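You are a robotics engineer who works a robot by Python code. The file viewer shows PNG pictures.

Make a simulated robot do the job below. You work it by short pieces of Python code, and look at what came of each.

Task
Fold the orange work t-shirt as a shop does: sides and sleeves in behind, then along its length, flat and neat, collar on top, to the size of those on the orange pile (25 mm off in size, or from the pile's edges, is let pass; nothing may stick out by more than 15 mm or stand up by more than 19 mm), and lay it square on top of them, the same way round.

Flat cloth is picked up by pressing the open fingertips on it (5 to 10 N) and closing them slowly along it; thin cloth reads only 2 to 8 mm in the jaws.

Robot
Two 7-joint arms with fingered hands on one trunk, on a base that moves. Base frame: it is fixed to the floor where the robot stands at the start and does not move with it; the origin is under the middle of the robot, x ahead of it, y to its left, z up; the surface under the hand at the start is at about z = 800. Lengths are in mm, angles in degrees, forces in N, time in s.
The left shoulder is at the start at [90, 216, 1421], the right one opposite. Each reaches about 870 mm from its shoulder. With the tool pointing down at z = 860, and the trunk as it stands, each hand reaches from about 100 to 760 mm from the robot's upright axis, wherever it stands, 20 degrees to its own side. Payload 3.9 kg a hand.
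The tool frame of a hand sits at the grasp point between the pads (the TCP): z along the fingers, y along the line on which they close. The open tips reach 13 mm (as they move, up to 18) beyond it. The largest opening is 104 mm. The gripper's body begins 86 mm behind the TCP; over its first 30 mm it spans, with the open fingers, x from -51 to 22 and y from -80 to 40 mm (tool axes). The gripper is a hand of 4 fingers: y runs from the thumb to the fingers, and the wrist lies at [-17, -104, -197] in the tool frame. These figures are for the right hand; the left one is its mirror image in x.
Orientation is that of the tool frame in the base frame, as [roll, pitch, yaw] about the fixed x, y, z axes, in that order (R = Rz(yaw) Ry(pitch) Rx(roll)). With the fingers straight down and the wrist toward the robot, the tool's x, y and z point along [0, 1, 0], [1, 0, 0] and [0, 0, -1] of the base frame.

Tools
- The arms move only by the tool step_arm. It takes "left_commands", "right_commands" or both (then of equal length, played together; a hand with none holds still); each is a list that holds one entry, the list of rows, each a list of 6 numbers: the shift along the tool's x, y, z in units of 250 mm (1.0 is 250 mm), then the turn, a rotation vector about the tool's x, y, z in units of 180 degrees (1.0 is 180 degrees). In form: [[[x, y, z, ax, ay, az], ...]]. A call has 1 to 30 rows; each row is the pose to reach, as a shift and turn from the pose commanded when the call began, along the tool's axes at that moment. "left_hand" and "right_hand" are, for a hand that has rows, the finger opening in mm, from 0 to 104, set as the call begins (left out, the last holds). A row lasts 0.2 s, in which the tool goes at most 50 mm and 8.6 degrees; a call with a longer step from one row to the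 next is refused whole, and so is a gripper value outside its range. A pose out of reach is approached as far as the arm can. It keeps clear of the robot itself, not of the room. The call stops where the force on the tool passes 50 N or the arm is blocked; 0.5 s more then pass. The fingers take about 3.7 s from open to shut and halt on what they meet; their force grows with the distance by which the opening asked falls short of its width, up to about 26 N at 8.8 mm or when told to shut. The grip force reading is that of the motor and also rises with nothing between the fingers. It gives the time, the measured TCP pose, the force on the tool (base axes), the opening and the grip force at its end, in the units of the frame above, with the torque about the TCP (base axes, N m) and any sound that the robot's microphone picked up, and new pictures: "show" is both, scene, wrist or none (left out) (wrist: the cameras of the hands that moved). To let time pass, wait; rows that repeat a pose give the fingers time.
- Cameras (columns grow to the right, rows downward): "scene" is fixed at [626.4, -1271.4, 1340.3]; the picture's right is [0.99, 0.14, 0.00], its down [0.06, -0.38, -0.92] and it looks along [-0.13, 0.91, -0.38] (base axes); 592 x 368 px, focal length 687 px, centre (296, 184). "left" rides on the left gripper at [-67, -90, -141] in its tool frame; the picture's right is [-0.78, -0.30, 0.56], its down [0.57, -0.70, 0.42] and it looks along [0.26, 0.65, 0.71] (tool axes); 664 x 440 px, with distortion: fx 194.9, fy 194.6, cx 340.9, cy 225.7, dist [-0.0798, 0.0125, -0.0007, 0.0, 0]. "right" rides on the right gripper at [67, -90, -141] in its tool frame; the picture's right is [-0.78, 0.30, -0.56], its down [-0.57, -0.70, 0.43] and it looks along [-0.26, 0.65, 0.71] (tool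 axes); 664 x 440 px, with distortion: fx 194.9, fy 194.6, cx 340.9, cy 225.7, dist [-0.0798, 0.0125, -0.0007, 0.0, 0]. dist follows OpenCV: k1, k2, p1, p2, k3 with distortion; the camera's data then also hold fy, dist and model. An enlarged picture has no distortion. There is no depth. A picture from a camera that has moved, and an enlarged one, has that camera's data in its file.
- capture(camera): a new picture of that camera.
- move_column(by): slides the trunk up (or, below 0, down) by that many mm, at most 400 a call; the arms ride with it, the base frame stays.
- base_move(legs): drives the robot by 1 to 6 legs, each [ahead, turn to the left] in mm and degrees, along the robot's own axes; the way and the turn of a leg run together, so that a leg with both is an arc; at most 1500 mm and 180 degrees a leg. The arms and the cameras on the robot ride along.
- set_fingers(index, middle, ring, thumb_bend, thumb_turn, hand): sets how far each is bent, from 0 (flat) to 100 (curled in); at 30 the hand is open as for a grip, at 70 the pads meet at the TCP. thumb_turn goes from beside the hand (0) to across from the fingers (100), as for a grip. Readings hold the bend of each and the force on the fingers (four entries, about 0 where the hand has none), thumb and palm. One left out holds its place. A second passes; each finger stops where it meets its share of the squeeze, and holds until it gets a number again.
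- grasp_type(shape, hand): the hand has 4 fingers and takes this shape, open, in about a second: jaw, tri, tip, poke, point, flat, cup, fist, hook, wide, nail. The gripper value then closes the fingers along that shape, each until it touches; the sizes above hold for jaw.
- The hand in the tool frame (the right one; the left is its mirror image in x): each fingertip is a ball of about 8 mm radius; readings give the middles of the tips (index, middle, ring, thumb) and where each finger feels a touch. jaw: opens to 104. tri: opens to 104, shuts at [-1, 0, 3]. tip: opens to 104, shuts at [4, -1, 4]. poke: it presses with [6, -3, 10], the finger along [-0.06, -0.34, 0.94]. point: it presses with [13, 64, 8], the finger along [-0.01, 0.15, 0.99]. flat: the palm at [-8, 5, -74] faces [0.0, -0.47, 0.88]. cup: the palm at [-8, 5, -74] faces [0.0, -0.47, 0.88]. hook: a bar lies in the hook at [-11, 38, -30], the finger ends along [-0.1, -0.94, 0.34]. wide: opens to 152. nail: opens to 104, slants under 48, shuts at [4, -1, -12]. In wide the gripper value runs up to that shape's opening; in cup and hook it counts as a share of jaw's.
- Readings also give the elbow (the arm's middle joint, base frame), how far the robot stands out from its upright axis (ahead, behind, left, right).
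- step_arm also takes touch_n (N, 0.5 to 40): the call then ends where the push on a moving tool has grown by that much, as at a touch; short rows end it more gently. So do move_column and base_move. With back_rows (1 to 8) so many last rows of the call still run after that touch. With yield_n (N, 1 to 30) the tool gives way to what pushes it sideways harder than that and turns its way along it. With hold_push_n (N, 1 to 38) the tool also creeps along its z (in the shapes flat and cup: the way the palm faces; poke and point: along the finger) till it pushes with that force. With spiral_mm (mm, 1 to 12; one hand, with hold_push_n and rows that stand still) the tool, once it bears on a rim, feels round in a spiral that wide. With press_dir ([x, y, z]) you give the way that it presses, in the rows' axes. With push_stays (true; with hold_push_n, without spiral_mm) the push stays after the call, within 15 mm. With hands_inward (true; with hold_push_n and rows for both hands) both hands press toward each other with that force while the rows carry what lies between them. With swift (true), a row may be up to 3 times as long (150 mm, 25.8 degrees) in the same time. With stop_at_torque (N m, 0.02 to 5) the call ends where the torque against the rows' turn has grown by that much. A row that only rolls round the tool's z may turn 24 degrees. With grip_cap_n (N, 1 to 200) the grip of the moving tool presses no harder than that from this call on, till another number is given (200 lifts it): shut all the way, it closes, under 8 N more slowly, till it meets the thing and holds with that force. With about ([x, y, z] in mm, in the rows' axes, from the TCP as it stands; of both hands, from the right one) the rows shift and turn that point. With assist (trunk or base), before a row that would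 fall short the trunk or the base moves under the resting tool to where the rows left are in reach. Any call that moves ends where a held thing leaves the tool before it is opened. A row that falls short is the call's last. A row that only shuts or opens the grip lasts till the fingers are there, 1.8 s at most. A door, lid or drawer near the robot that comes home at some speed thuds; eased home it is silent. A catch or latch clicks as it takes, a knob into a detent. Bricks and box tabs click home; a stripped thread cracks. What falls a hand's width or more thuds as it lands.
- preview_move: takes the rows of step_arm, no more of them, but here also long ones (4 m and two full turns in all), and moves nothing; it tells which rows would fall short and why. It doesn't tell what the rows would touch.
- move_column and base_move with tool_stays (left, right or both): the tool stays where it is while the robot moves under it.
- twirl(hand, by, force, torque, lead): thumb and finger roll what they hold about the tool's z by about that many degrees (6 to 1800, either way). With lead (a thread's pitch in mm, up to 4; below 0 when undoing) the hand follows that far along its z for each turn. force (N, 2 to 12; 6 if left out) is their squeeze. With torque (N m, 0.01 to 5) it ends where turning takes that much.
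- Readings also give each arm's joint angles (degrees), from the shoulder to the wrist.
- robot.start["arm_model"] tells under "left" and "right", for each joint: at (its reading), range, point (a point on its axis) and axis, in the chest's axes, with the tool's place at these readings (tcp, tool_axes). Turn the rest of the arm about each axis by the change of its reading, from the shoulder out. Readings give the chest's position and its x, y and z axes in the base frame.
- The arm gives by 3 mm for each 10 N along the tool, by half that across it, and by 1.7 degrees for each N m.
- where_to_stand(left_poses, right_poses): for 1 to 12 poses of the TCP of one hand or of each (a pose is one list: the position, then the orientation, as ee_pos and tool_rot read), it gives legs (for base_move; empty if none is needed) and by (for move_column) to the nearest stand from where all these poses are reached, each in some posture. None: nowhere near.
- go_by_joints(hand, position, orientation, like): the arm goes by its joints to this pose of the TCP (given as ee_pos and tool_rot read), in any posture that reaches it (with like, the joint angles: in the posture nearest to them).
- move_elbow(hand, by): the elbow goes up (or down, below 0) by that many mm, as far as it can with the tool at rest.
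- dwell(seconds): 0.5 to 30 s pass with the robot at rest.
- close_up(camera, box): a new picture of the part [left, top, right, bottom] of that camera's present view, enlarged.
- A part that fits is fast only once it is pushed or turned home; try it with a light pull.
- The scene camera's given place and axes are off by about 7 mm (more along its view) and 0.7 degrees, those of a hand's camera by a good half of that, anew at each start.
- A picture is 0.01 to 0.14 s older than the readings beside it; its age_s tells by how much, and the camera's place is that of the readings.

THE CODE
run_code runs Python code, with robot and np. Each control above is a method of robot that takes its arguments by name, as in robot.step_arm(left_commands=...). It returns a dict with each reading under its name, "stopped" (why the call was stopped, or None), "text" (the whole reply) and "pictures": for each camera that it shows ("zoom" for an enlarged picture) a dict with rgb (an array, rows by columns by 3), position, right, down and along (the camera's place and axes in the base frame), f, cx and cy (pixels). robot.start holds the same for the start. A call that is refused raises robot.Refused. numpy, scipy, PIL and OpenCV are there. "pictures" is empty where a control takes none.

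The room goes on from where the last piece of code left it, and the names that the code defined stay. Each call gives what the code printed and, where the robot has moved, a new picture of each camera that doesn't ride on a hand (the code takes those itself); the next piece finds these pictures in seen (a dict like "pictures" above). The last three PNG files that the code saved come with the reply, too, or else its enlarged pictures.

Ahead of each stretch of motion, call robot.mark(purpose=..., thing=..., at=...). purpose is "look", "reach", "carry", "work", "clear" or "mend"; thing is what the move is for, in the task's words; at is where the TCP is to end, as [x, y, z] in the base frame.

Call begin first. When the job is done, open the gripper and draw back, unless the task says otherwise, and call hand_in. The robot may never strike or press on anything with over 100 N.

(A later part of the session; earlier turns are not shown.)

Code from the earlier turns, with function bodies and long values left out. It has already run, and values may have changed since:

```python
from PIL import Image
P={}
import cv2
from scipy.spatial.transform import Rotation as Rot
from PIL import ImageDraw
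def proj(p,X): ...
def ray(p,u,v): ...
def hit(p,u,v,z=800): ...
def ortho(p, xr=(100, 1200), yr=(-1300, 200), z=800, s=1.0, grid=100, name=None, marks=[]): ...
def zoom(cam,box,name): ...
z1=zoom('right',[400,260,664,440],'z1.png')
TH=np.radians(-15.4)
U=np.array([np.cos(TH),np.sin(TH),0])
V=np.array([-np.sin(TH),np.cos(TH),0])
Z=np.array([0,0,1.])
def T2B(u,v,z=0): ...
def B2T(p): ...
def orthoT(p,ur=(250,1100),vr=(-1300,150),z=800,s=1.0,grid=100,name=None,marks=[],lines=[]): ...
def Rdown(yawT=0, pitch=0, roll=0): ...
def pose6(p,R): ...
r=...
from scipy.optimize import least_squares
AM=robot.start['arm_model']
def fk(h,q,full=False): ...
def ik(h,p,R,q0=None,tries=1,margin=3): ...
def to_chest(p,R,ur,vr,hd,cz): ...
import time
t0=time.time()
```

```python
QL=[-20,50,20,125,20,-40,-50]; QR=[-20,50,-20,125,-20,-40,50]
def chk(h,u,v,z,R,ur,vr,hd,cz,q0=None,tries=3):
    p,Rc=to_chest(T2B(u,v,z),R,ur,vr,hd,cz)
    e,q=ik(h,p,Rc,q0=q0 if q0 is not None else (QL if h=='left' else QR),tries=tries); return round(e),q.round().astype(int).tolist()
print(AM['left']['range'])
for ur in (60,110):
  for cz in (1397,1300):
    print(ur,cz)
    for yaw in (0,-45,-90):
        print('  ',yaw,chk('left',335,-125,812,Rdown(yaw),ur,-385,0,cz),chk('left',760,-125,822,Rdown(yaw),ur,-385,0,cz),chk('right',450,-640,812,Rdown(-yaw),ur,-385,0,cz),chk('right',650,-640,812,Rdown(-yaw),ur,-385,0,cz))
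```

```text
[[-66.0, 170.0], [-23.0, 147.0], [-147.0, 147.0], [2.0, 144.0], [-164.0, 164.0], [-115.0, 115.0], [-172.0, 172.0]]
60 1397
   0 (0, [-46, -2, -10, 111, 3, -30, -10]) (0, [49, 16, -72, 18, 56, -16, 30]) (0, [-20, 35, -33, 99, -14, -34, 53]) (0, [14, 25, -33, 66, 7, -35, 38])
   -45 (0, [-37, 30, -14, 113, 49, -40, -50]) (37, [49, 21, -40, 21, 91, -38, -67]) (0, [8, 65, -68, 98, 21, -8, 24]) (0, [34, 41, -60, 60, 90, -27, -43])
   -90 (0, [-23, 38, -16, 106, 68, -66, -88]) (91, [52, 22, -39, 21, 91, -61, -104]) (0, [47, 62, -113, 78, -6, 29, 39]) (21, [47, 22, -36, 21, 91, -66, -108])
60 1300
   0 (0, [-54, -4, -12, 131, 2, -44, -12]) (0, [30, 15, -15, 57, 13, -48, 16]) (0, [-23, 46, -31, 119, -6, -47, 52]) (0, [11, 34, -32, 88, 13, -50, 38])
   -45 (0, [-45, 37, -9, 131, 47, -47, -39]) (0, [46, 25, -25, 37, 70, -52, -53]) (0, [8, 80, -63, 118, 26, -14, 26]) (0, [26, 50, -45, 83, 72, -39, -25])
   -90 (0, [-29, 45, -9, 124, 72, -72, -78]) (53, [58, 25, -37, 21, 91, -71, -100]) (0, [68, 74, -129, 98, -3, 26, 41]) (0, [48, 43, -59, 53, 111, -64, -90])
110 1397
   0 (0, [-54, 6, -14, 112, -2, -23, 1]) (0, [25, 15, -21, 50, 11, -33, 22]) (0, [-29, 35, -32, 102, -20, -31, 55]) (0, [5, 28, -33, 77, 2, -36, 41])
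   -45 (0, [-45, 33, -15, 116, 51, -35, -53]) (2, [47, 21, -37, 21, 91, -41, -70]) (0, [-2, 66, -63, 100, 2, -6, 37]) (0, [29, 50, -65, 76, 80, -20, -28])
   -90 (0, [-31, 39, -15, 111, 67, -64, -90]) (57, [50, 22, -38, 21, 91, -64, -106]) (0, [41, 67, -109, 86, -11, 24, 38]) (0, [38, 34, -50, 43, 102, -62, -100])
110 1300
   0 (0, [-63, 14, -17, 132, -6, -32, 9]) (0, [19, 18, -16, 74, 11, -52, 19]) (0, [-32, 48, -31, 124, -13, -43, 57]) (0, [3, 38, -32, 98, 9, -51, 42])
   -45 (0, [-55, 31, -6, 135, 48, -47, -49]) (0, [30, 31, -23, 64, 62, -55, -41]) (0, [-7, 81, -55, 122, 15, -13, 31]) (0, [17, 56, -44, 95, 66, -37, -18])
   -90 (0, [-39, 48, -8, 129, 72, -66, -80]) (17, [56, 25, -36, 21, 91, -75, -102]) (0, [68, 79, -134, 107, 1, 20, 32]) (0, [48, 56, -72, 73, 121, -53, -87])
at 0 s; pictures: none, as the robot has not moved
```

```python
def brief(r,hs=('left','right')):
    print('t',r['t'],'stopped',r['stopped'],'robot',r.get('robot x, y, heading'),'chest z',r.get('chest position',[0,0,0])[2])
    for h in hs:
        if h+'_ee_pos' in r:
            print(' ',h,'uvz',B2T(r[h+'_ee_pos']).round(1),'rot',r[h+'_tool_rot'],'F',r[h+'_wrist_force'],'w',r[h+'_width'],'g',r[h+'_grip_force'],'q',r[h+'_joint angles'])
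ST=dict(robot.start)
def upd(r):
    ST.update({k:v for k,v in r.items() if k!='pictures'}); return r
LOG={}
def snap(tag,cams=('left','right'),save=True):
    for c in cams:
        p=robot.capture(camera=c)['pictures'][c]; P[c]=p; LOG[tag+'_'+c]=p
        if save:
            im=Image.fromarray(p['rgb']); im.resize((im.width*2,im.height*2),Image.LANCZOS).save(f'{c}.png')
LOG['0_left']=P['left']; LOG['0_right']=P['right']; LOG['0_scene']=P['scene']; LOG['0_pilezoom']=z1
robot.mark(purpose='reach',thing='orange work t-shirt',at=[float(x) for x in T2B(550,-840,1022)])
r=upd(robot.base_move(legs=[[0,-65]])); brief(r); print(r['text'][-600:])
snap('1')
```

```text
t 3.4 stopped None robot [-0.4, -2.0, -65.9] chest z 1397.0
  left uvz [ 312.6 -520.9 1091.7] rot [180.0, 0.2, 24.3] F [-0.1, -0.2, 0.0] w 103.5 g 0.1 q [103.6, 20.6, -109.3, 72.2, -105.5, 50.8, -93.8]
  right uvz [ -98.9 -595.1 1022.5] rot [-179.8, 0.1, 24.4] F [-0.1, 0.0, 0.0] w 103.7 g 0.0 q [-49.3, 83.3, 6.7, 122.4, 36.4, -24.8, 45.0]
th: 103.7
right_grip_force: 0.0
right_shape: jaw
right_bend: [30.0, 30.0, 30.0, 30.0, 98.0]
right_finger forces: [0.0, 0.0, 0.0, 0.0, 0.0, 0.0]
right_fingertips: [[12.3, 59.0, 2.7], [-10.7, 60.0, 4.3], [-35.2, 60.2, -0.9], [-1.4, -59.7, 0.9]]
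right_joint angles: [-49.3, 83.3, 6.7, 122.4, 36.4, -24.8, 45.0]
right_elbow: [-465.0, -193.9, 1390.1]
trunk travel left (down, up): [-850.0, 90.0]
robot x, y, heading: [-0.4, -2.0, -65.9]
stands out: [680.0, 240.0, 280.0, 570.0]
chest position: [0.6, -0.6, 1397.0]
chest axes: [[0.4082, -0.9129, -0.0004], [0.9129, 0.4082, -0.0003], [0.0004, -0.0003, 1.0]]
at 3 s; pictures: scene, left.png, right.png
```

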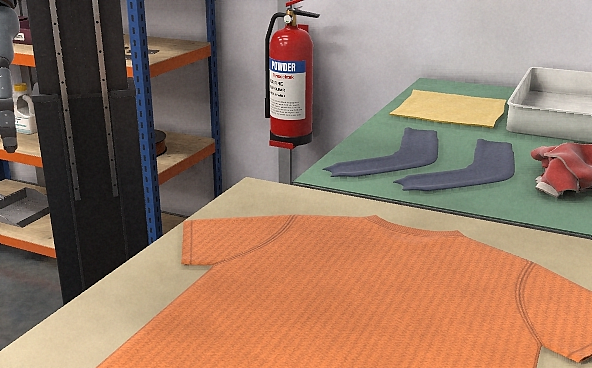

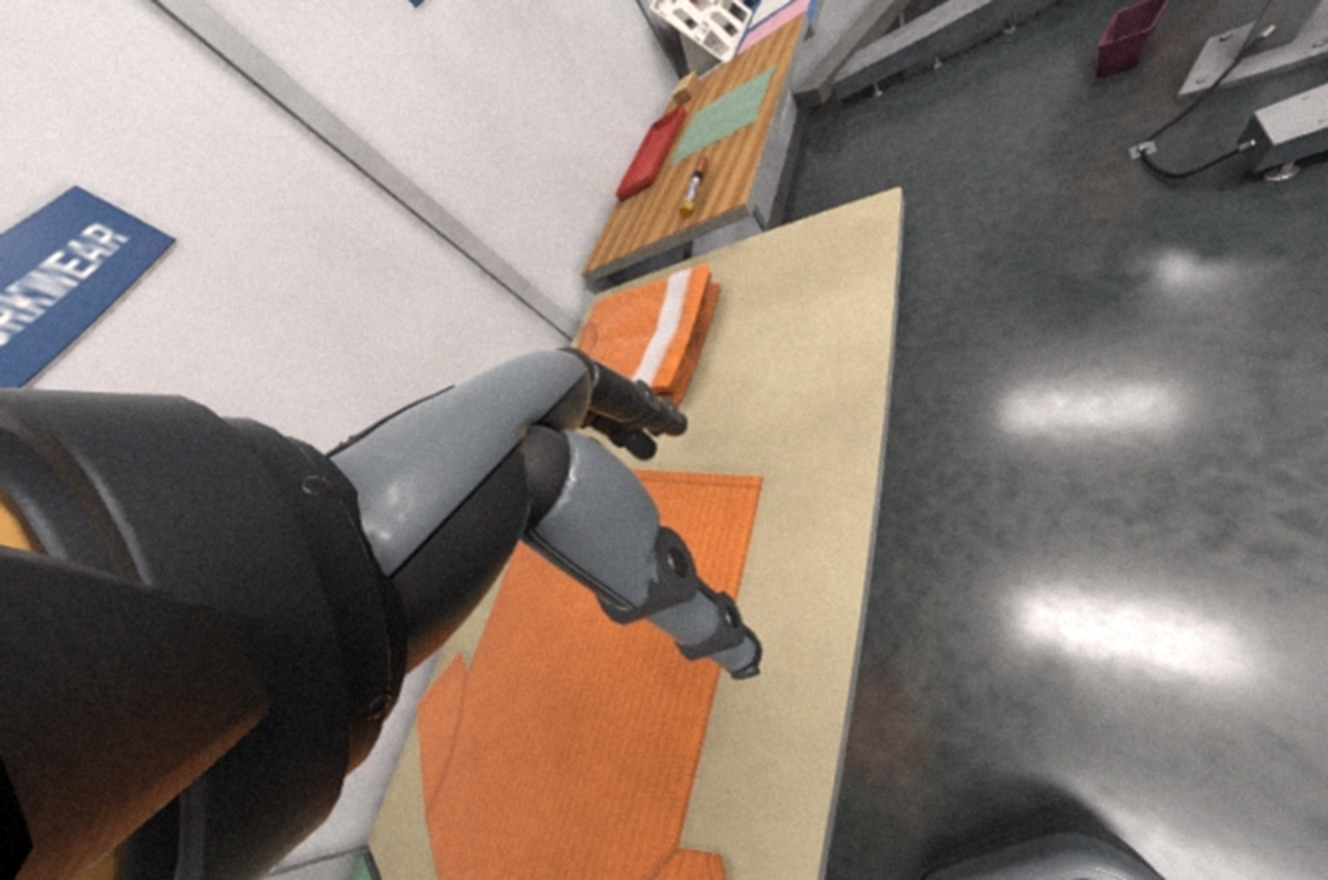

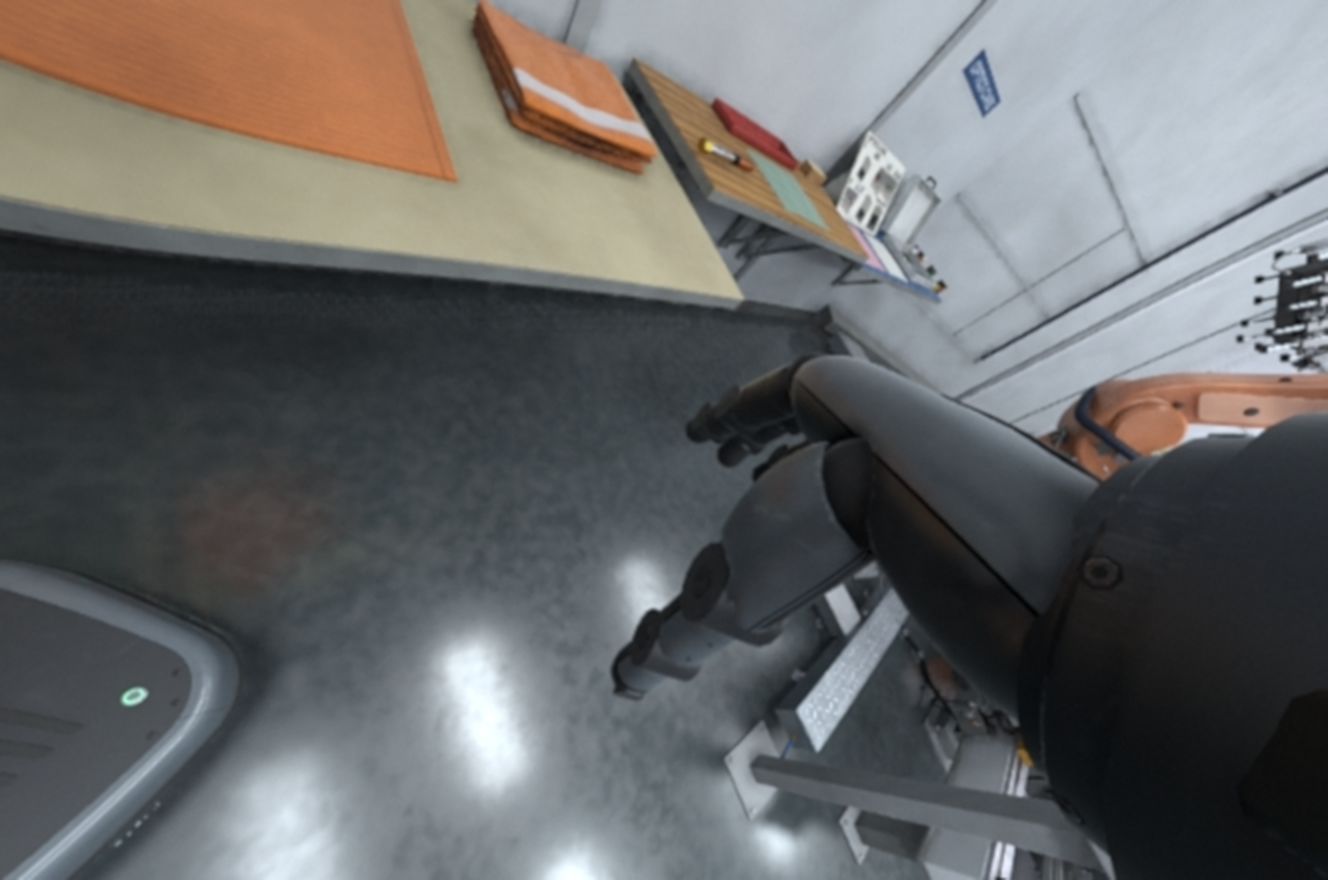

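```python
print('post foot',B2T(hit(P['right'],380,385,0)).round(),'ray further up',B2T(ray(P['right'],520,420)).round(2),B2T(P['right']['position']).round())
print('beam',B2T(hit(P['right'],400,365,100)).round(),B2T(hit(P['right'],440,300,100)).round())
print('base corner',[B2T(hit(P['right'],115,335,z)).round() for z in (150,250)])
print('table corner',B2T(hit(P['left'],451,94)).round(),B2T(hit(P['right'],371,149)).round())
print('hem corner',B2T(hit(P['left'],381,238.5)).round(),B2T(hit(P['right'],228,90)).round())
LOG['1_zl']=zoom('left',[270,120,390,210],'z1.png')
LOG['1_zr']=zoom('right',[220,0,350,95],'z2.png')
```

```text
post foot [ -892. -1296.     0.] ray further up [-0.67 -0.67 -0.33] [-104. -484. 1163.]
beam [ -840. -1441.   100.] [ -748. -2258.   100.]
base corner [array([  -3., -254.,  150.]), array([ -13., -276.,  250.])]
table corner [  289. -1161.   800.] [  292. -1157.   800.]
hem corner [ 430. -659.  800.] [ 441. -653.  800.]
at 3 s; pictures: z1.png, z2.png
```

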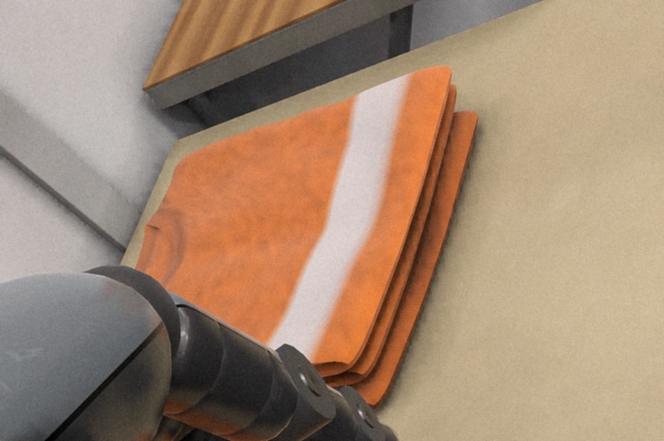

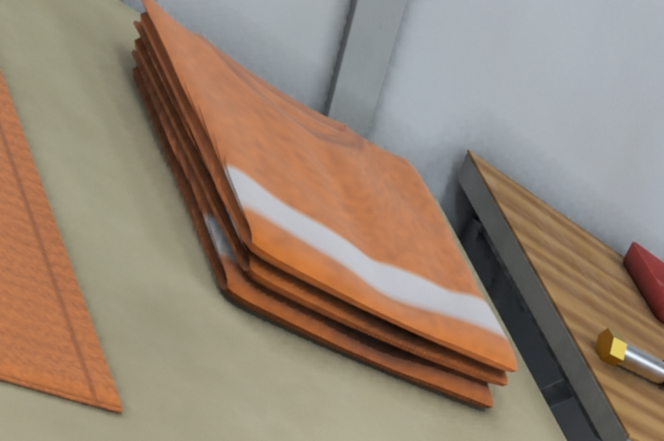

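```python
r=upd(robot.base_move(legs=[[0,-24.8],[396,0],[0,48]])); brief(r)
snap('2')
```

```text
t 9.6 stopped None robot [-10.3, -398.0, -42.8] chest z 1396.8
  left uvz [ 590.1 -741.6 1091.7] rot [180.0, 0.2, 47.4] F [-0.1, 0.0, 0.2] w 103.5 g 0.1 q [103.5, 20.6, -109.2, 72.2, -105.6, 50.8, -93.8]
  right uvz [ 240.7 -971.5 1022. ] rot [-179.8, 0.0, 47.5] F [0.2, 0.0, -0.1] w 103.7 g 0.0 q [-49.4, 83.3, 6.8, 122.4, 36.6, -24.8, 44.9]
at 10 s; pictures: scene, left.png, right.png
```

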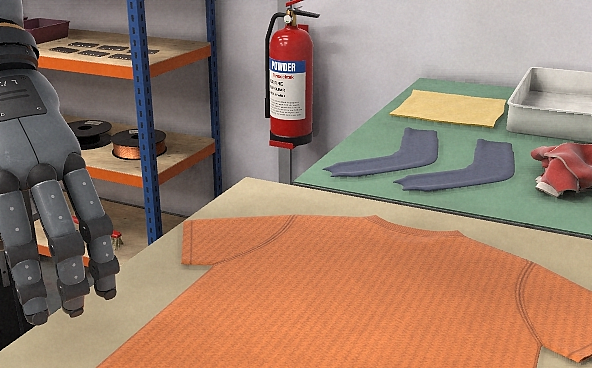

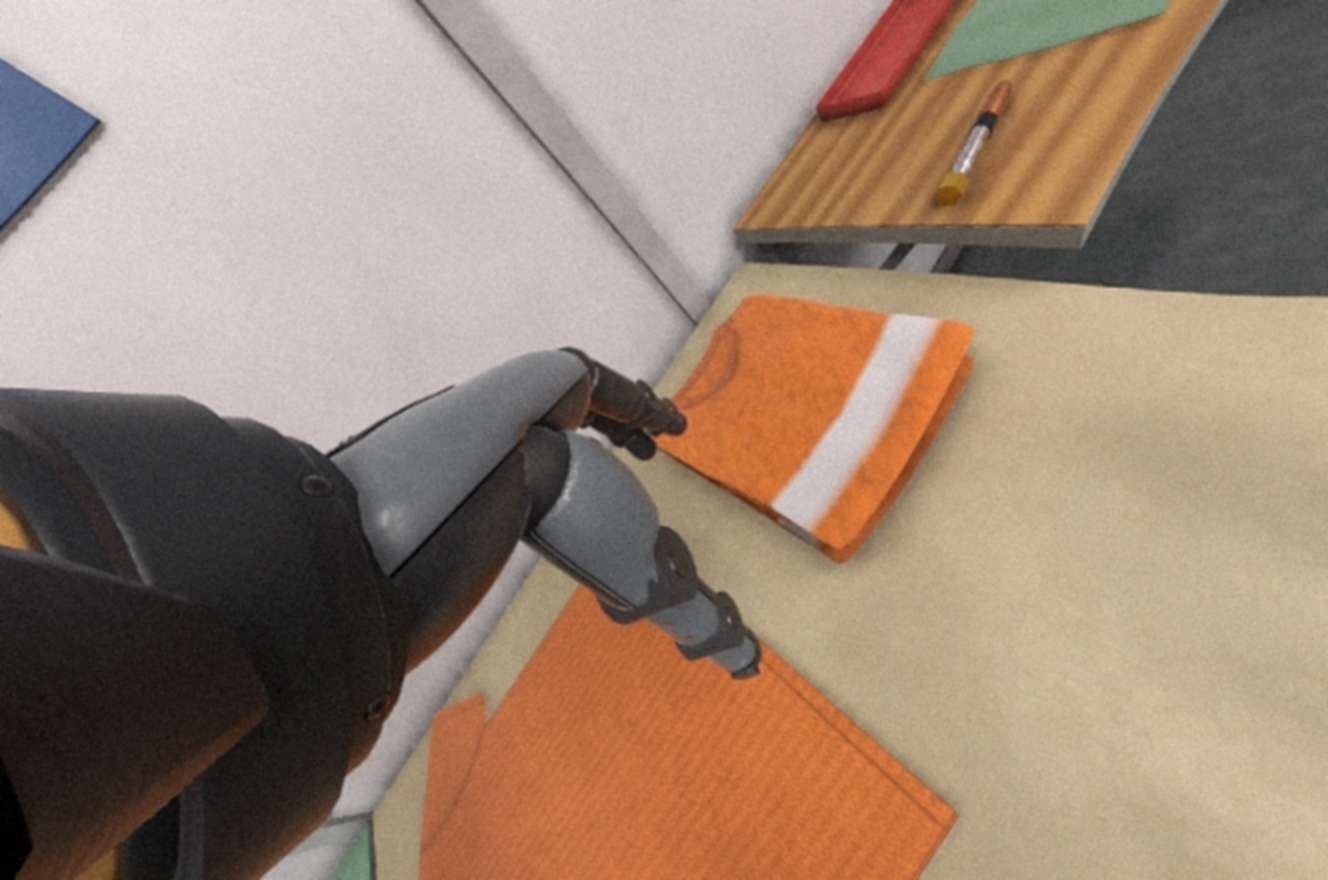

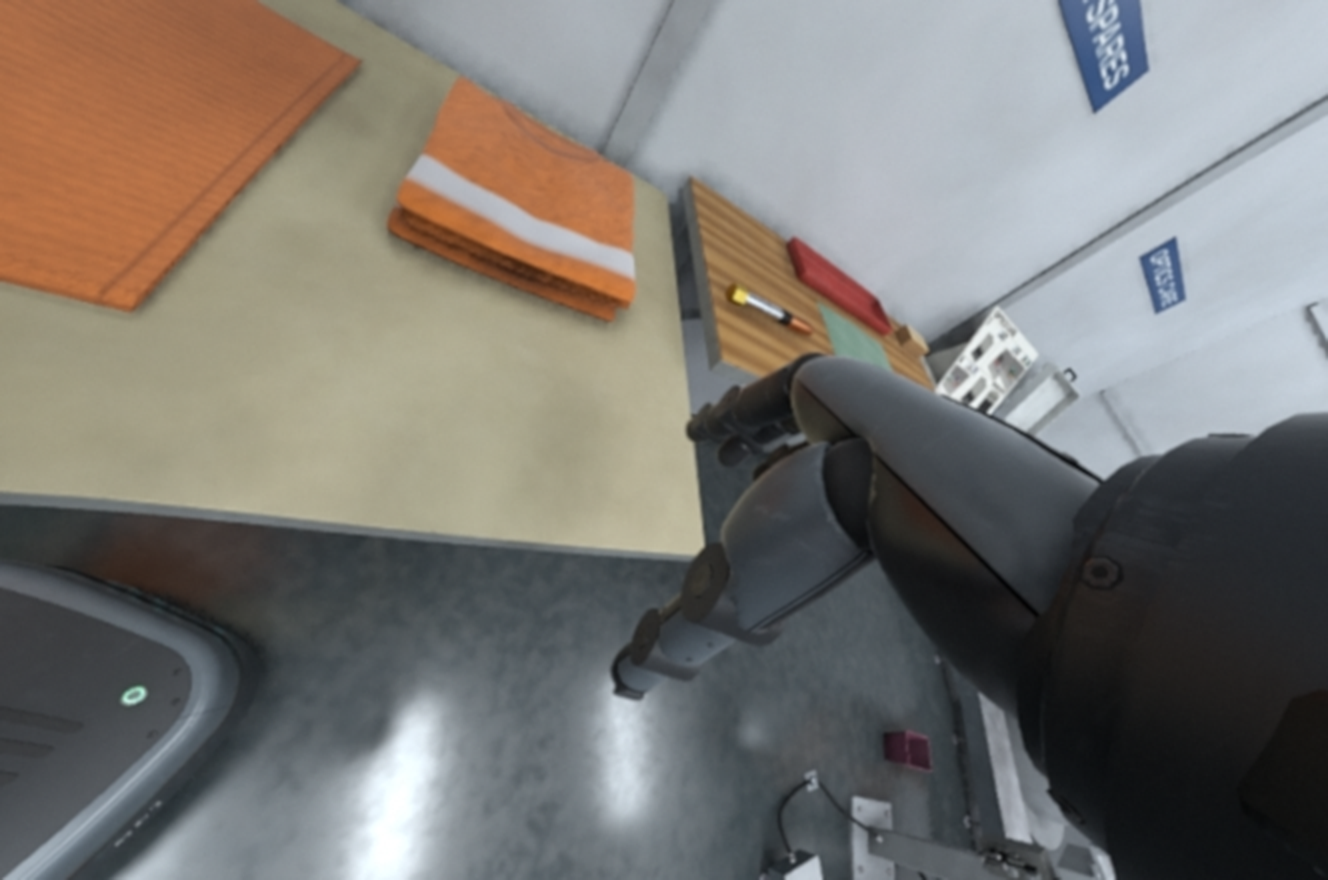

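```python
LOG['2_zl']=zoom('left',[305,135,525,290],'z1.png')
LOG['2_zr']=zoom('right',[170,30,370,170],'z2.png')
ims=[orthoT(LOG[k],ur=(560,1060),vr=(-1180,-730),z=850,s=1.1,grid=50) for k in ('2_zl','2_zr','1_zl')]
W=Image.new('RGB',(sum(i.width for i in ims),ims[0].height)); x=0
for i in ims: W.paste(i,(x,0)); x+=i.width
W.save('pile.png')
```

```text
at 10 s; pictures: z1.png, z2.png, pile.png
```

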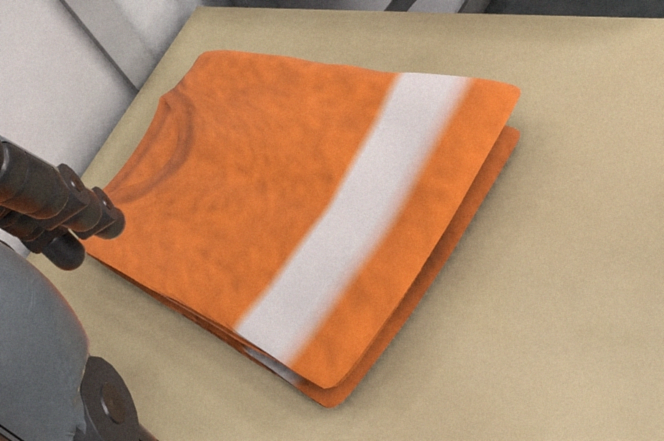

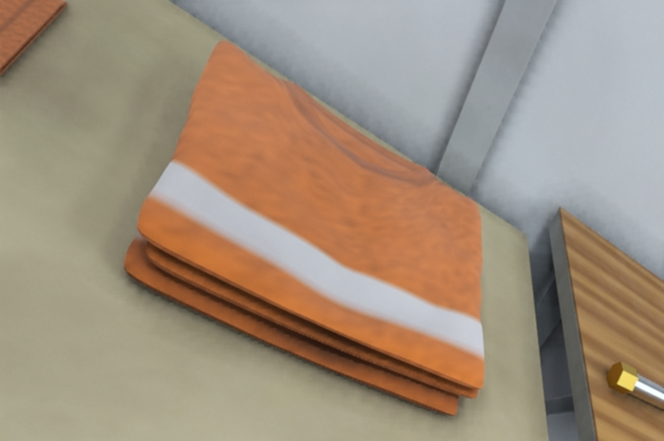

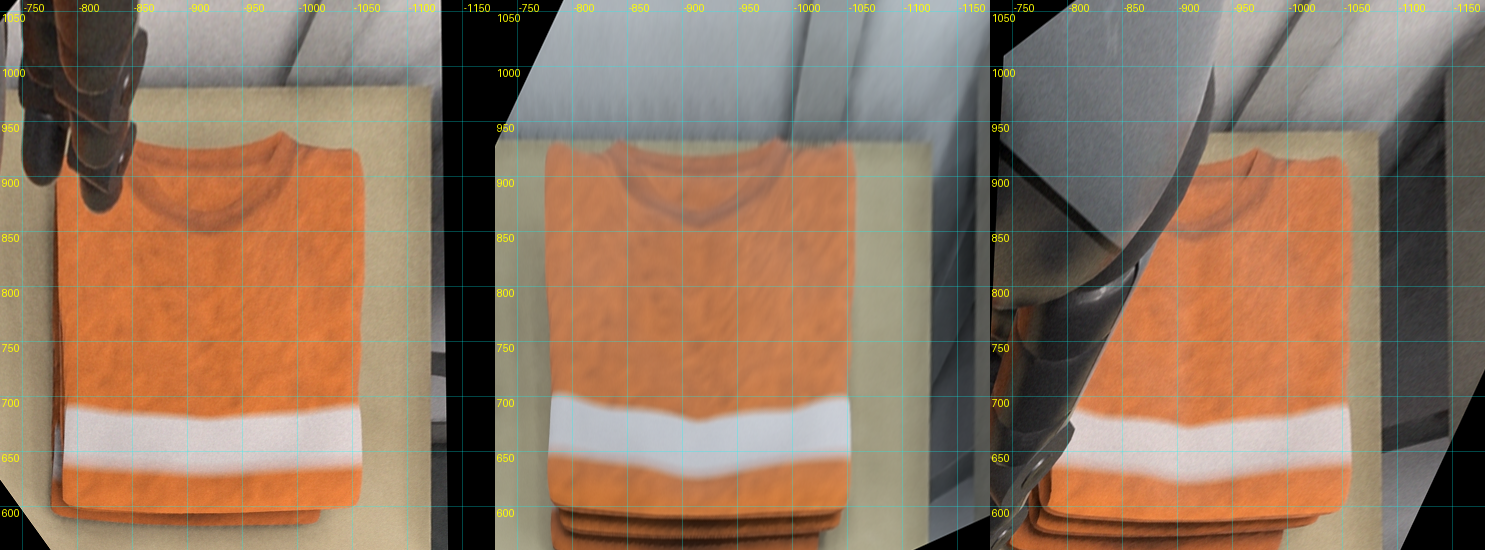

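```python
def tri(obs):
    A=np.zeros((3,3)); b=np.zeros(3); L=[]
    for k,u,v in obs:
        p=LOG[k] if isinstance(k,str) else k; d=ray(p,u,v); M=np.eye(3)-np.outer(d,d); A+=M; b+=M@p['position']; L.append((M,p['position']))
    X=np.linalg.solve(A,b); return B2T(X).round(1),[round(float(np.linalg.norm(M@(X-c))),1) for M,c in L]
print('stripe far L',tri([('2_zl',234,329),('2_zr',172,161),('1_zr',227,165)]))
print('stripe far R',tri([('2_zl',400,73),('2_zr',481,320),('1_zl',357,95),('1_zr',485,299)]))
print('stripe near L',tri([('2_zl',287,367),('2_zr',150,196),('1_zr',241,205)]))
print('stripe near R',tri([('2_zl',474,79),('2_zr',484,357),('1_zl',411,73),('1_zr',505,336)]))
print('collar tip R',tri([('2_zl',163,97),('2_zr',438,176),('1_zl',147,226)]))
print('near R corner',tri([('2_zl',520,89),('2_zr',483,388),('1_zl',450,67),('1_zr',516,370)]))
print('near L corner',tri([('2_zl',328,389),('2_zr',139,228),('1_zr',252,250)]))
print('far R corner',tri([('2_zl',204,53),('2_zr',478,203),('1_zl',178,162)]))
print('far L corner',tri([('2_zr',221,41),('1_zr',145,0)]))
print('bottom near L',tri([('2_zl',329,407),('2_zr',125,268),('1_zl',373,406),('1_zr',223,293)]))
print('bottom near R',tri([('2_zl',520,131),('2_zr',457,414),('1_zl',477,113),('1_zr',492,407)]))
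print('hem near',tri([('2_left',478.5,408),('2_right',66,155),('1_left',381,238.5),('1_right',228,90)]))
print('hem far',B2T(hit(LOG['2_right'],181,31)),B2T(hit(LOG['2_right'],66,155)),B2T(hit(LOG['2_left'],478.5,408)))
print('table far R',tri([('2_zl',197,6),('2_zr',526,235),('1_zl',178,140)]))
print('collar tip near',tri([('0_scene',375,215.3),('0_left',433.5,294),('0_right',185,124)]))
print('collar tip far',tri([('0_scene',458,230.5),('0_left',413.5,229),('0_right',246,114.5)]))
print('armpit far',tri([('0_scene',541,346),('0_left',506,128),('0_right',351,174.5)]))
```

```text
stripe far L (array([ 687.3, -786. ,  857.9]), [4.0, 1.9, 2.2])
stripe far R (array([  685.6, -1045.5,   859. ]), [2.4, 1.3, 3.5, 2.6])
stripe near L (array([ 634.7, -782.1,  858.1]), [3.8, 0.6, 3.3])
stripe near R (array([  630.1, -1046.1,   860. ]), [2.8, 1.4, 2.9, 3.9])
collar tip R (array([  967.3, -1003.3,   828.6]), [4.5, 7.9, 3.6])
near R corner (array([  601. , -1051.1,   849.1]), [2.0, 0.4, 2.1, 2.0])
near L corner (array([ 605.3, -783.4,  848.4]), [4.7, 3.4, 3.3])
far R corner (array([  919.2, -1051.6,   851.5]), [1.5, 3.5, 3.2])
far L corner (array([ 905.2, -779.6,  855.9]), [0.9, 0.9])
bottom near L (array([ 610.3, -773.9,  806.9]), [5.5, 3.5, 2.5, 5.0])
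bottom near R (array([  597.3, -1042.6,   809.2]), [2.6, 1.3, 2.5, 2.1])
hem near (array([ 431.3, -655.7,  804. ]), [5.3, 2.4, 3.6, 5.1])
hem far [ 927.36420102 -658.5035819   800.        ] [ 434.72864815 -650.46188676  800.        ] [ 431.96328367 -660.17281724  800.        ]
table far R (array([ 1044.4, -1167.3,   798.7]), [2.8, 2.6, 5.3])
collar tip near (array([613.1,  44.3, 802.9]), [3.1, 3.4, 4.6])
collar tip far (array([766.4,  42.4, 802.6]), [2.4, 3.4, 4.5])
armpit far (array([ 936.2, -244.9,  801.7]), [2.1, 1.5, 0.8])
at 10 s; pictures: none, as the robot has not moved
```

```python
def heading(): a=ST['chest axes'][0]; b=ST['chest axes'][1]; return np.degrees(np.arctan2(b[0],a[0]))
print(ST['chest axes'],heading())
r=upd(robot.base_move(legs=[[0,float(-15.4-heading())]])); brief(r); print(heading(),B2T(r['chest position']))
snap('3',save=False)
orthoT(P['left'],vr=(-1000,150),name='o_left.png',s=1.1); orthoT(P['right'],vr=(-1200,-50),name='o_right.png',s=1.1)
```

```text
[[0.7336, -0.6796, 0.0], [0.6796, 0.7336, 0.0008], [-0.0005, -0.0006, 1.0]] 42.811726872762286
t 12.8 stopped None robot [-4.2, -398.3, -101.9] chest z 1396.9
  left uvz [  46.4 -989.2 1091.7] rot [-180.0, 0.2, -11.7] F [-0.2, 0.1, 0.1] w 103.5 g 0.1 q [103.6, 20.7, -109.3, 72.3, -105.6, 50.8, -93.7]
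  right uvz [-330.8 -808.1 1022.8] rot [-179.8, 0.0, -11.6] F [-0.2, 0.0, 0.0] w 103.7 g 0.1 q [-49.4, 83.3, 6.9, 122.4, 36.7, -24.9, 44.9]
101.89426488663106 [  99.55460958 -384.77796157 1396.9       ]
at 13 s; pictures: scene, o_left.png, o_right.png
```

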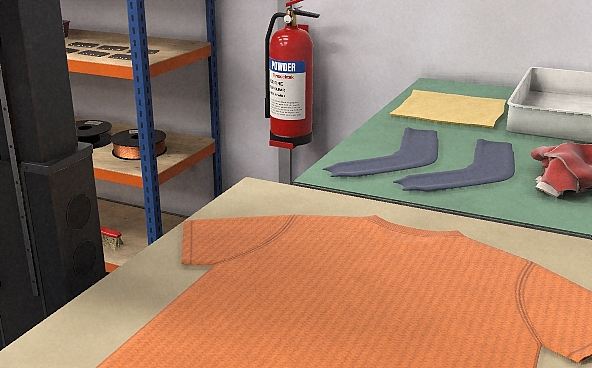

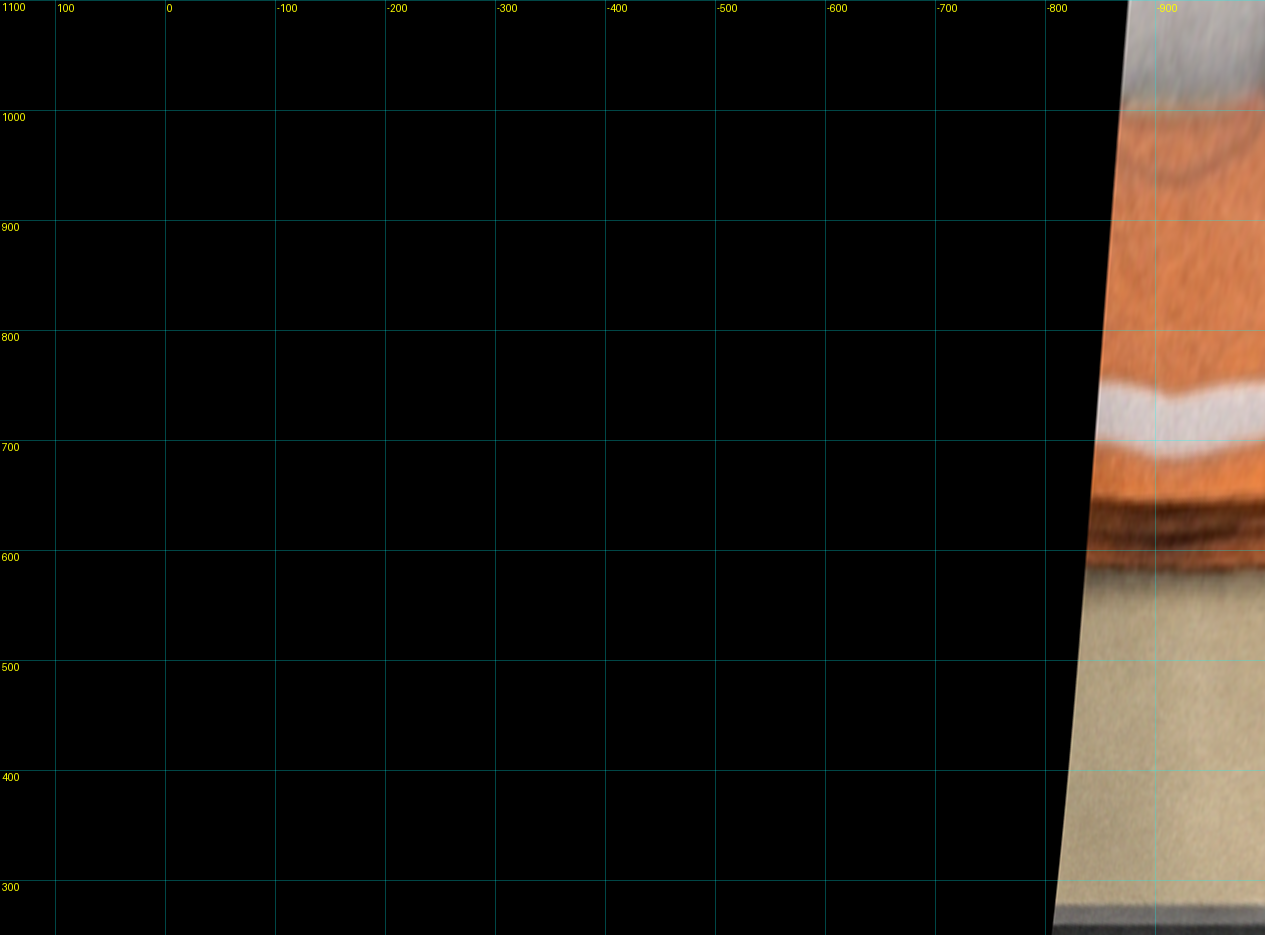

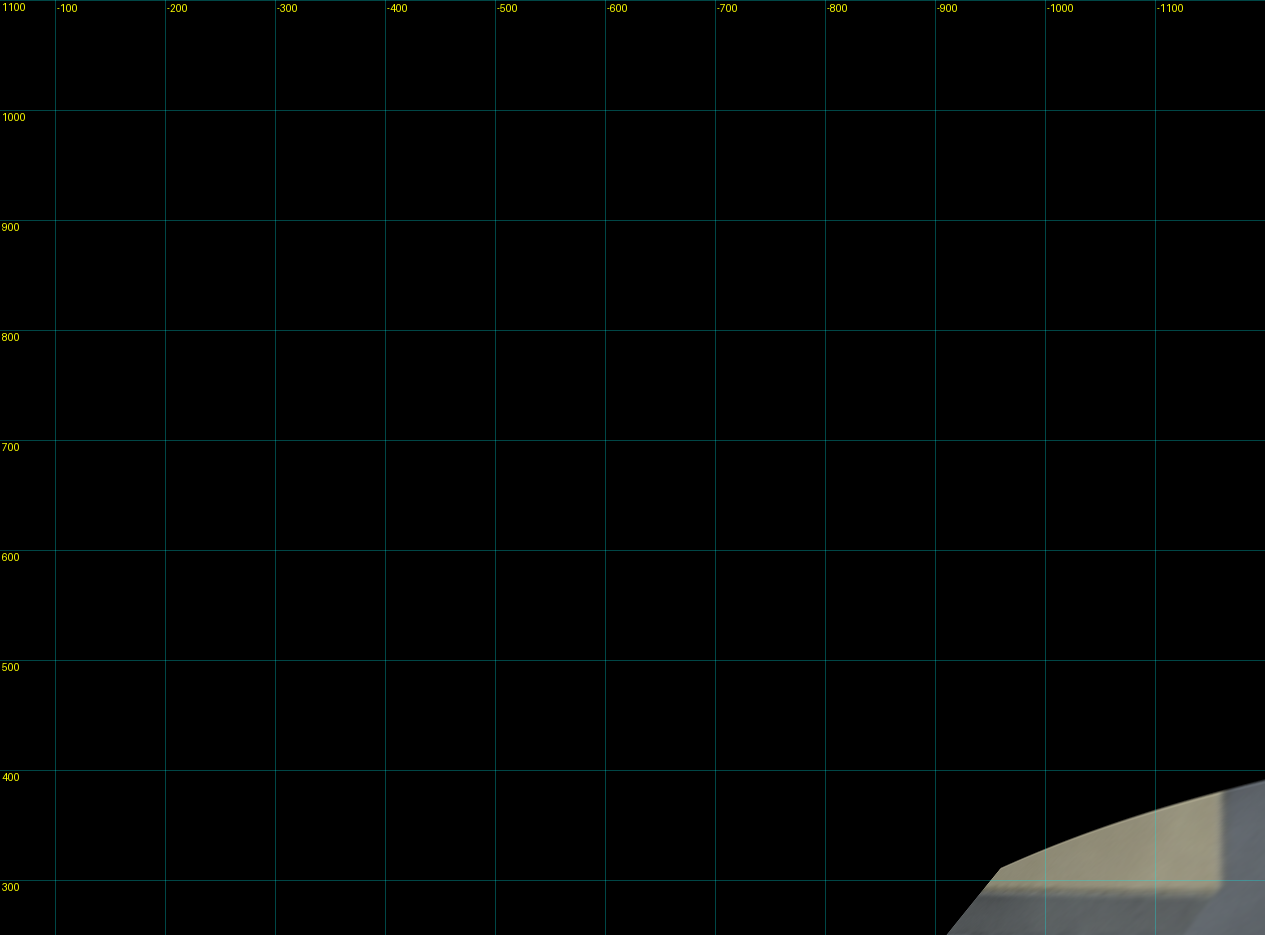

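```python
def heading(): a=ST['chest axes'][0]; return float(np.degrees(np.arctan2(a[1],a[0])))
print(heading()); assert abs(heading()+101.9)<1
robot.mark(purpose='mend',thing='orange work t-shirt',at=[float(x) for x in T2B(496,-840,1022)])
r=upd(robot.base_move(legs=[[0,85.4]])); brief(r); print(heading(),B2T(r['chest position']))
snap('3',save=False)
orthoT(P['left'],vr=(-1000,150),name='o_left.png',s=1.1); orthoT(P['right'],vr=(-1200,-50),name='o_right.png',s=1.1)
```

```text
-101.89426488663106
t 17.1 stopped None robot [-6.1, -394.7, -16.4] chest z 1396.9
  left uvz [ 697.9 -486.6 1091.4] rot [-180.0, 0.2, 73.7] F [0.2, 0.1, 0.0] w 103.5 g 0.1 q [103.5, 20.6, -109.2, 72.1, -105.6, 50.8, -93.8]
  right uvz [ 487.1 -847.2 1022.3] rot [-179.8, 0.0, 73.8] F [0.1, 0.2, -0.1] w 103.7 g 0.0 q [-49.2, 83.2, 6.7, 122.4, 36.6, -24.9, 44.9]
-16.468756253655492 [  99.3450478  -385.14685703 1396.9       ]
at 17 s; pictures: scene, o_left.png, o_right.png
```

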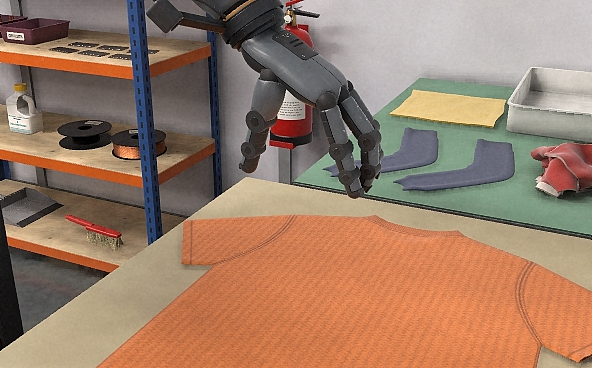

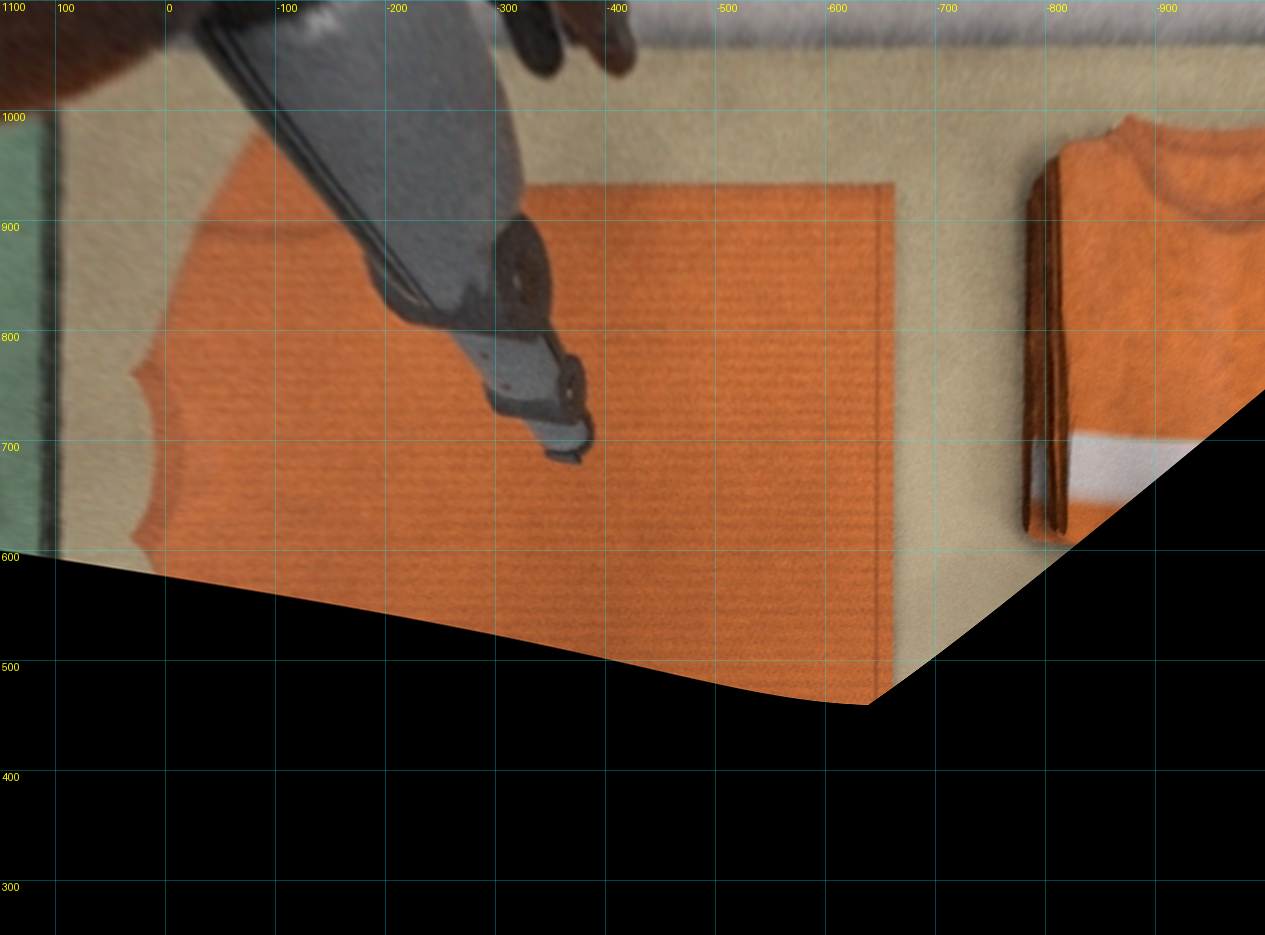

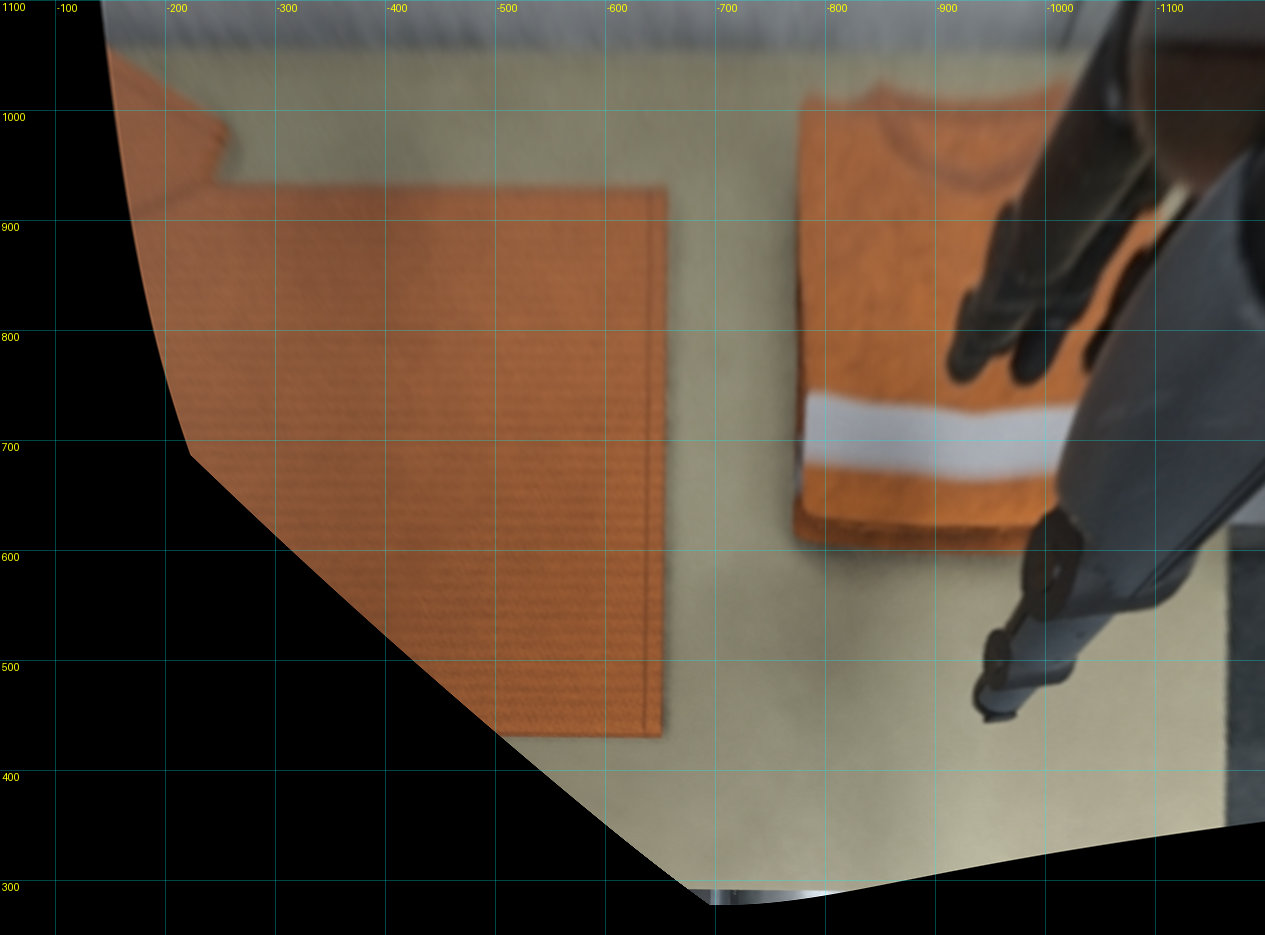

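```python
from scipy.spatial.transform import Slerp
from scipy.interpolate import CubicSpline, PchipInterpolator
def meas(h): return np.array(ST[h+'_ee_pos'],float),Rot.from_euler('xyz',ST[h+'_tool_rot'],degrees=True).as_matrix()
CMD={h:meas(h) for h in ('left','right')}
def sync(hs=('left','right')):
    for h in hs: CMD[h]=meas(h)
def rows_of(h,poses,base=None):
    p0,R0=base or CMD[h]
    return [[float(x) for x in np.r_[R0.T@(p-p0)/250,Rot.from_matrix(R0.T@R).as_rotvec()/np.pi]] for p,R in poses]
def ease(n,a=0.25):
    t=(np.arange(1,n+1))/n
    tt=np.linspace(0,1,2001); vel=np.minimum(1,np.minimum(tt,1-tt)/a); vel=np.sin(vel*np.pi/2)**2 if False else vel
    s=np.cumsum(vel); s=(s-s[0])/(s[-1]-s[0]); return np.interp(t,tt,s)
def path(h,wps,n,a=0.25,ks=None):
    # wps: list of (uvz, R); smooth path from the commanded pose
    p0,R0=CMD[h]; ps=np.array([p0]+[T2B(*w[0]) for w in wps]); Rs=Rot.from_matrix([R0]+[w[1] for w in wps])
    if ks is None:
        d=np.linalg.norm(np.diff(ps,axis=0),axis=1); ang=np.degrees((Rs[:-1].inv()*Rs[1:]).magnitude())
        d=np.maximum(d,ang*5.8)+1e-6; ks=np.r_[0,np.cumsum(d)]/d.sum()
    s=np.clip(ease(n,a),0,ks[-1]); f=PchipInterpolator(ks,ps); sl=Slerp(ks,Rs)
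    return [(f(x),sl(x).as_matrix()) for x in s]
def steps(h,poses):
    ps=[CMD[h]]+poses
    return max(np.linalg.norm(a[0]-b[0]) for a,b in zip(ps,ps[1:])),max(np.degrees(Rot.from_matrix(a[1].T@b[1]).magnitude()) for a,b in zip(ps,ps[1:]))
def preview(L=None,R=None):
    kw={}
    if L: kw['left_commands']=[rows_of('left',L)]; print('L steps',np.round(steps('left',L),1))
    if R: kw['right_commands']=[rows_of('right',R)]; print('R steps',np.round(steps('right',R),1))
    print(robot.preview_move(**kw)['text'])
def go(L=None,R=None,lw=None,rw=None,quiet=False,**kw):
    if L: kw['left_commands']=[rows_of('left',L)]
    if R: kw['right_commands']=[rows_of('right',R)]
    if lw is not None: kw['left_hand']=lw
    if rw is not None: kw['right_hand']=rw
    r=upd(robot.step_arm(**kw))
    for h,Q in (('left',L),('right',R)):
        if Q:
            m=meas(h)
            if r['stopped'] or 'hold_push_n' in kw or np.linalg.norm(m[0]-Q[-1][0])>6: CMD[h]=m
            else: CMD[h]=Q[-1]
    if not quiet: brief(r,[h for h,Q in (('left',L),('right',R)) if Q])
    extra=[l for l in r['text'].split('\n') if not any(l.startswith(k) for k in ('t:','left_','right_','trunk travel','robot x','stands out','chest '))]
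    if extra: print('  >>',extra)
    return r
def tips(h):
    p,R=meas(h); return B2T(np.array(ST[h+'_fingertips'])@R.T+p).round(1)
L=path('left',[((346,-113,890),Rdown())],18); Rr=path('right',[((465,-628,890),Rdown())],18)
preview(L,Rr)
```

```text
L steps [40.8  0.1]
R steps [19.   0.1]
left hand would fall short: row 13, 14, 15, 16, 17, 18 (row 13: joint 3, 5 at its end (1 is at the shoulder); short by 32.0 mm and 1.0 degrees; another posture of the arm reaches the last pose; with assist the robot looks for a place from which the rows are in reach)
left fingertips at the last pose, as now bent (base frame): [[357.0, -228.0, 887.0], [364.0, -206.0, 886.0], [370.0, -183.0, 890.0], [245.0, -184.0, 889.0]]
right fingertips at the last pose, as now bent (base frame): [[342.0, -733.0, 887.0], [336.0, -755.0, 886.0], [330.0, -778.0, 890.0], [224.0, -713.0, 889.0]]
at 17 s; pictures: scene
```

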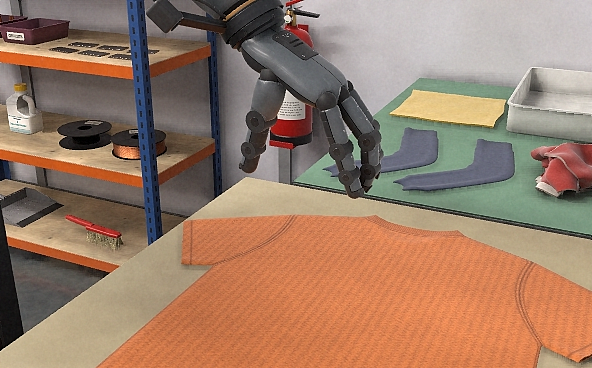

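```python
def stand():
    c=B2T(ST['chest position']); return c[0],c[1],heading()-np.degrees(TH),c[2]
e,q=chk('left',346,-113,940,Rdown(),*stand(),q0=[-40,45,-35,125,-25,-25,50]); print(e,q)
robot.mark(purpose='reach',thing='near sleeve of the orange work t-shirt',at=[float(x) for x in T2B(346,-113,815)])
ps=pose6(T2B(346,-113,950),Rdown())
r=upd(robot.go_by_joints(hand='left',position=ps[:3],orientation=ps[3:],like=[float(x) for x in q])); brief(r); sync()
print(r['left_elbow'])
```

```text
0 [-56, 57, -24, 133, -29, -34, 71]
t 22.5 stopped None robot [-6.1, -394.7, -16.4] chest z 1397.3
  left uvz [ 346.3 -113.7  949.8] rot [179.8, 0.2, 74.5] F [0.1, -0.1, 0.1] w 103.7 g 0.1 q [-56.9, 59.9, -23.4, 134.3, -30.2, -34.8, 74.6]
  right uvz [ 487.  -847.  1022.6] rot [-179.8, 0.0, 73.8] F [0.2, 0.3, 0.1] w 103.7 g 0.0 q [-49.1, 83.3, 6.5, 122.3, 36.4, -24.9, 45.0]
[6.9, 60.1, 1324.8]
at 22 s; pictures: scene
```

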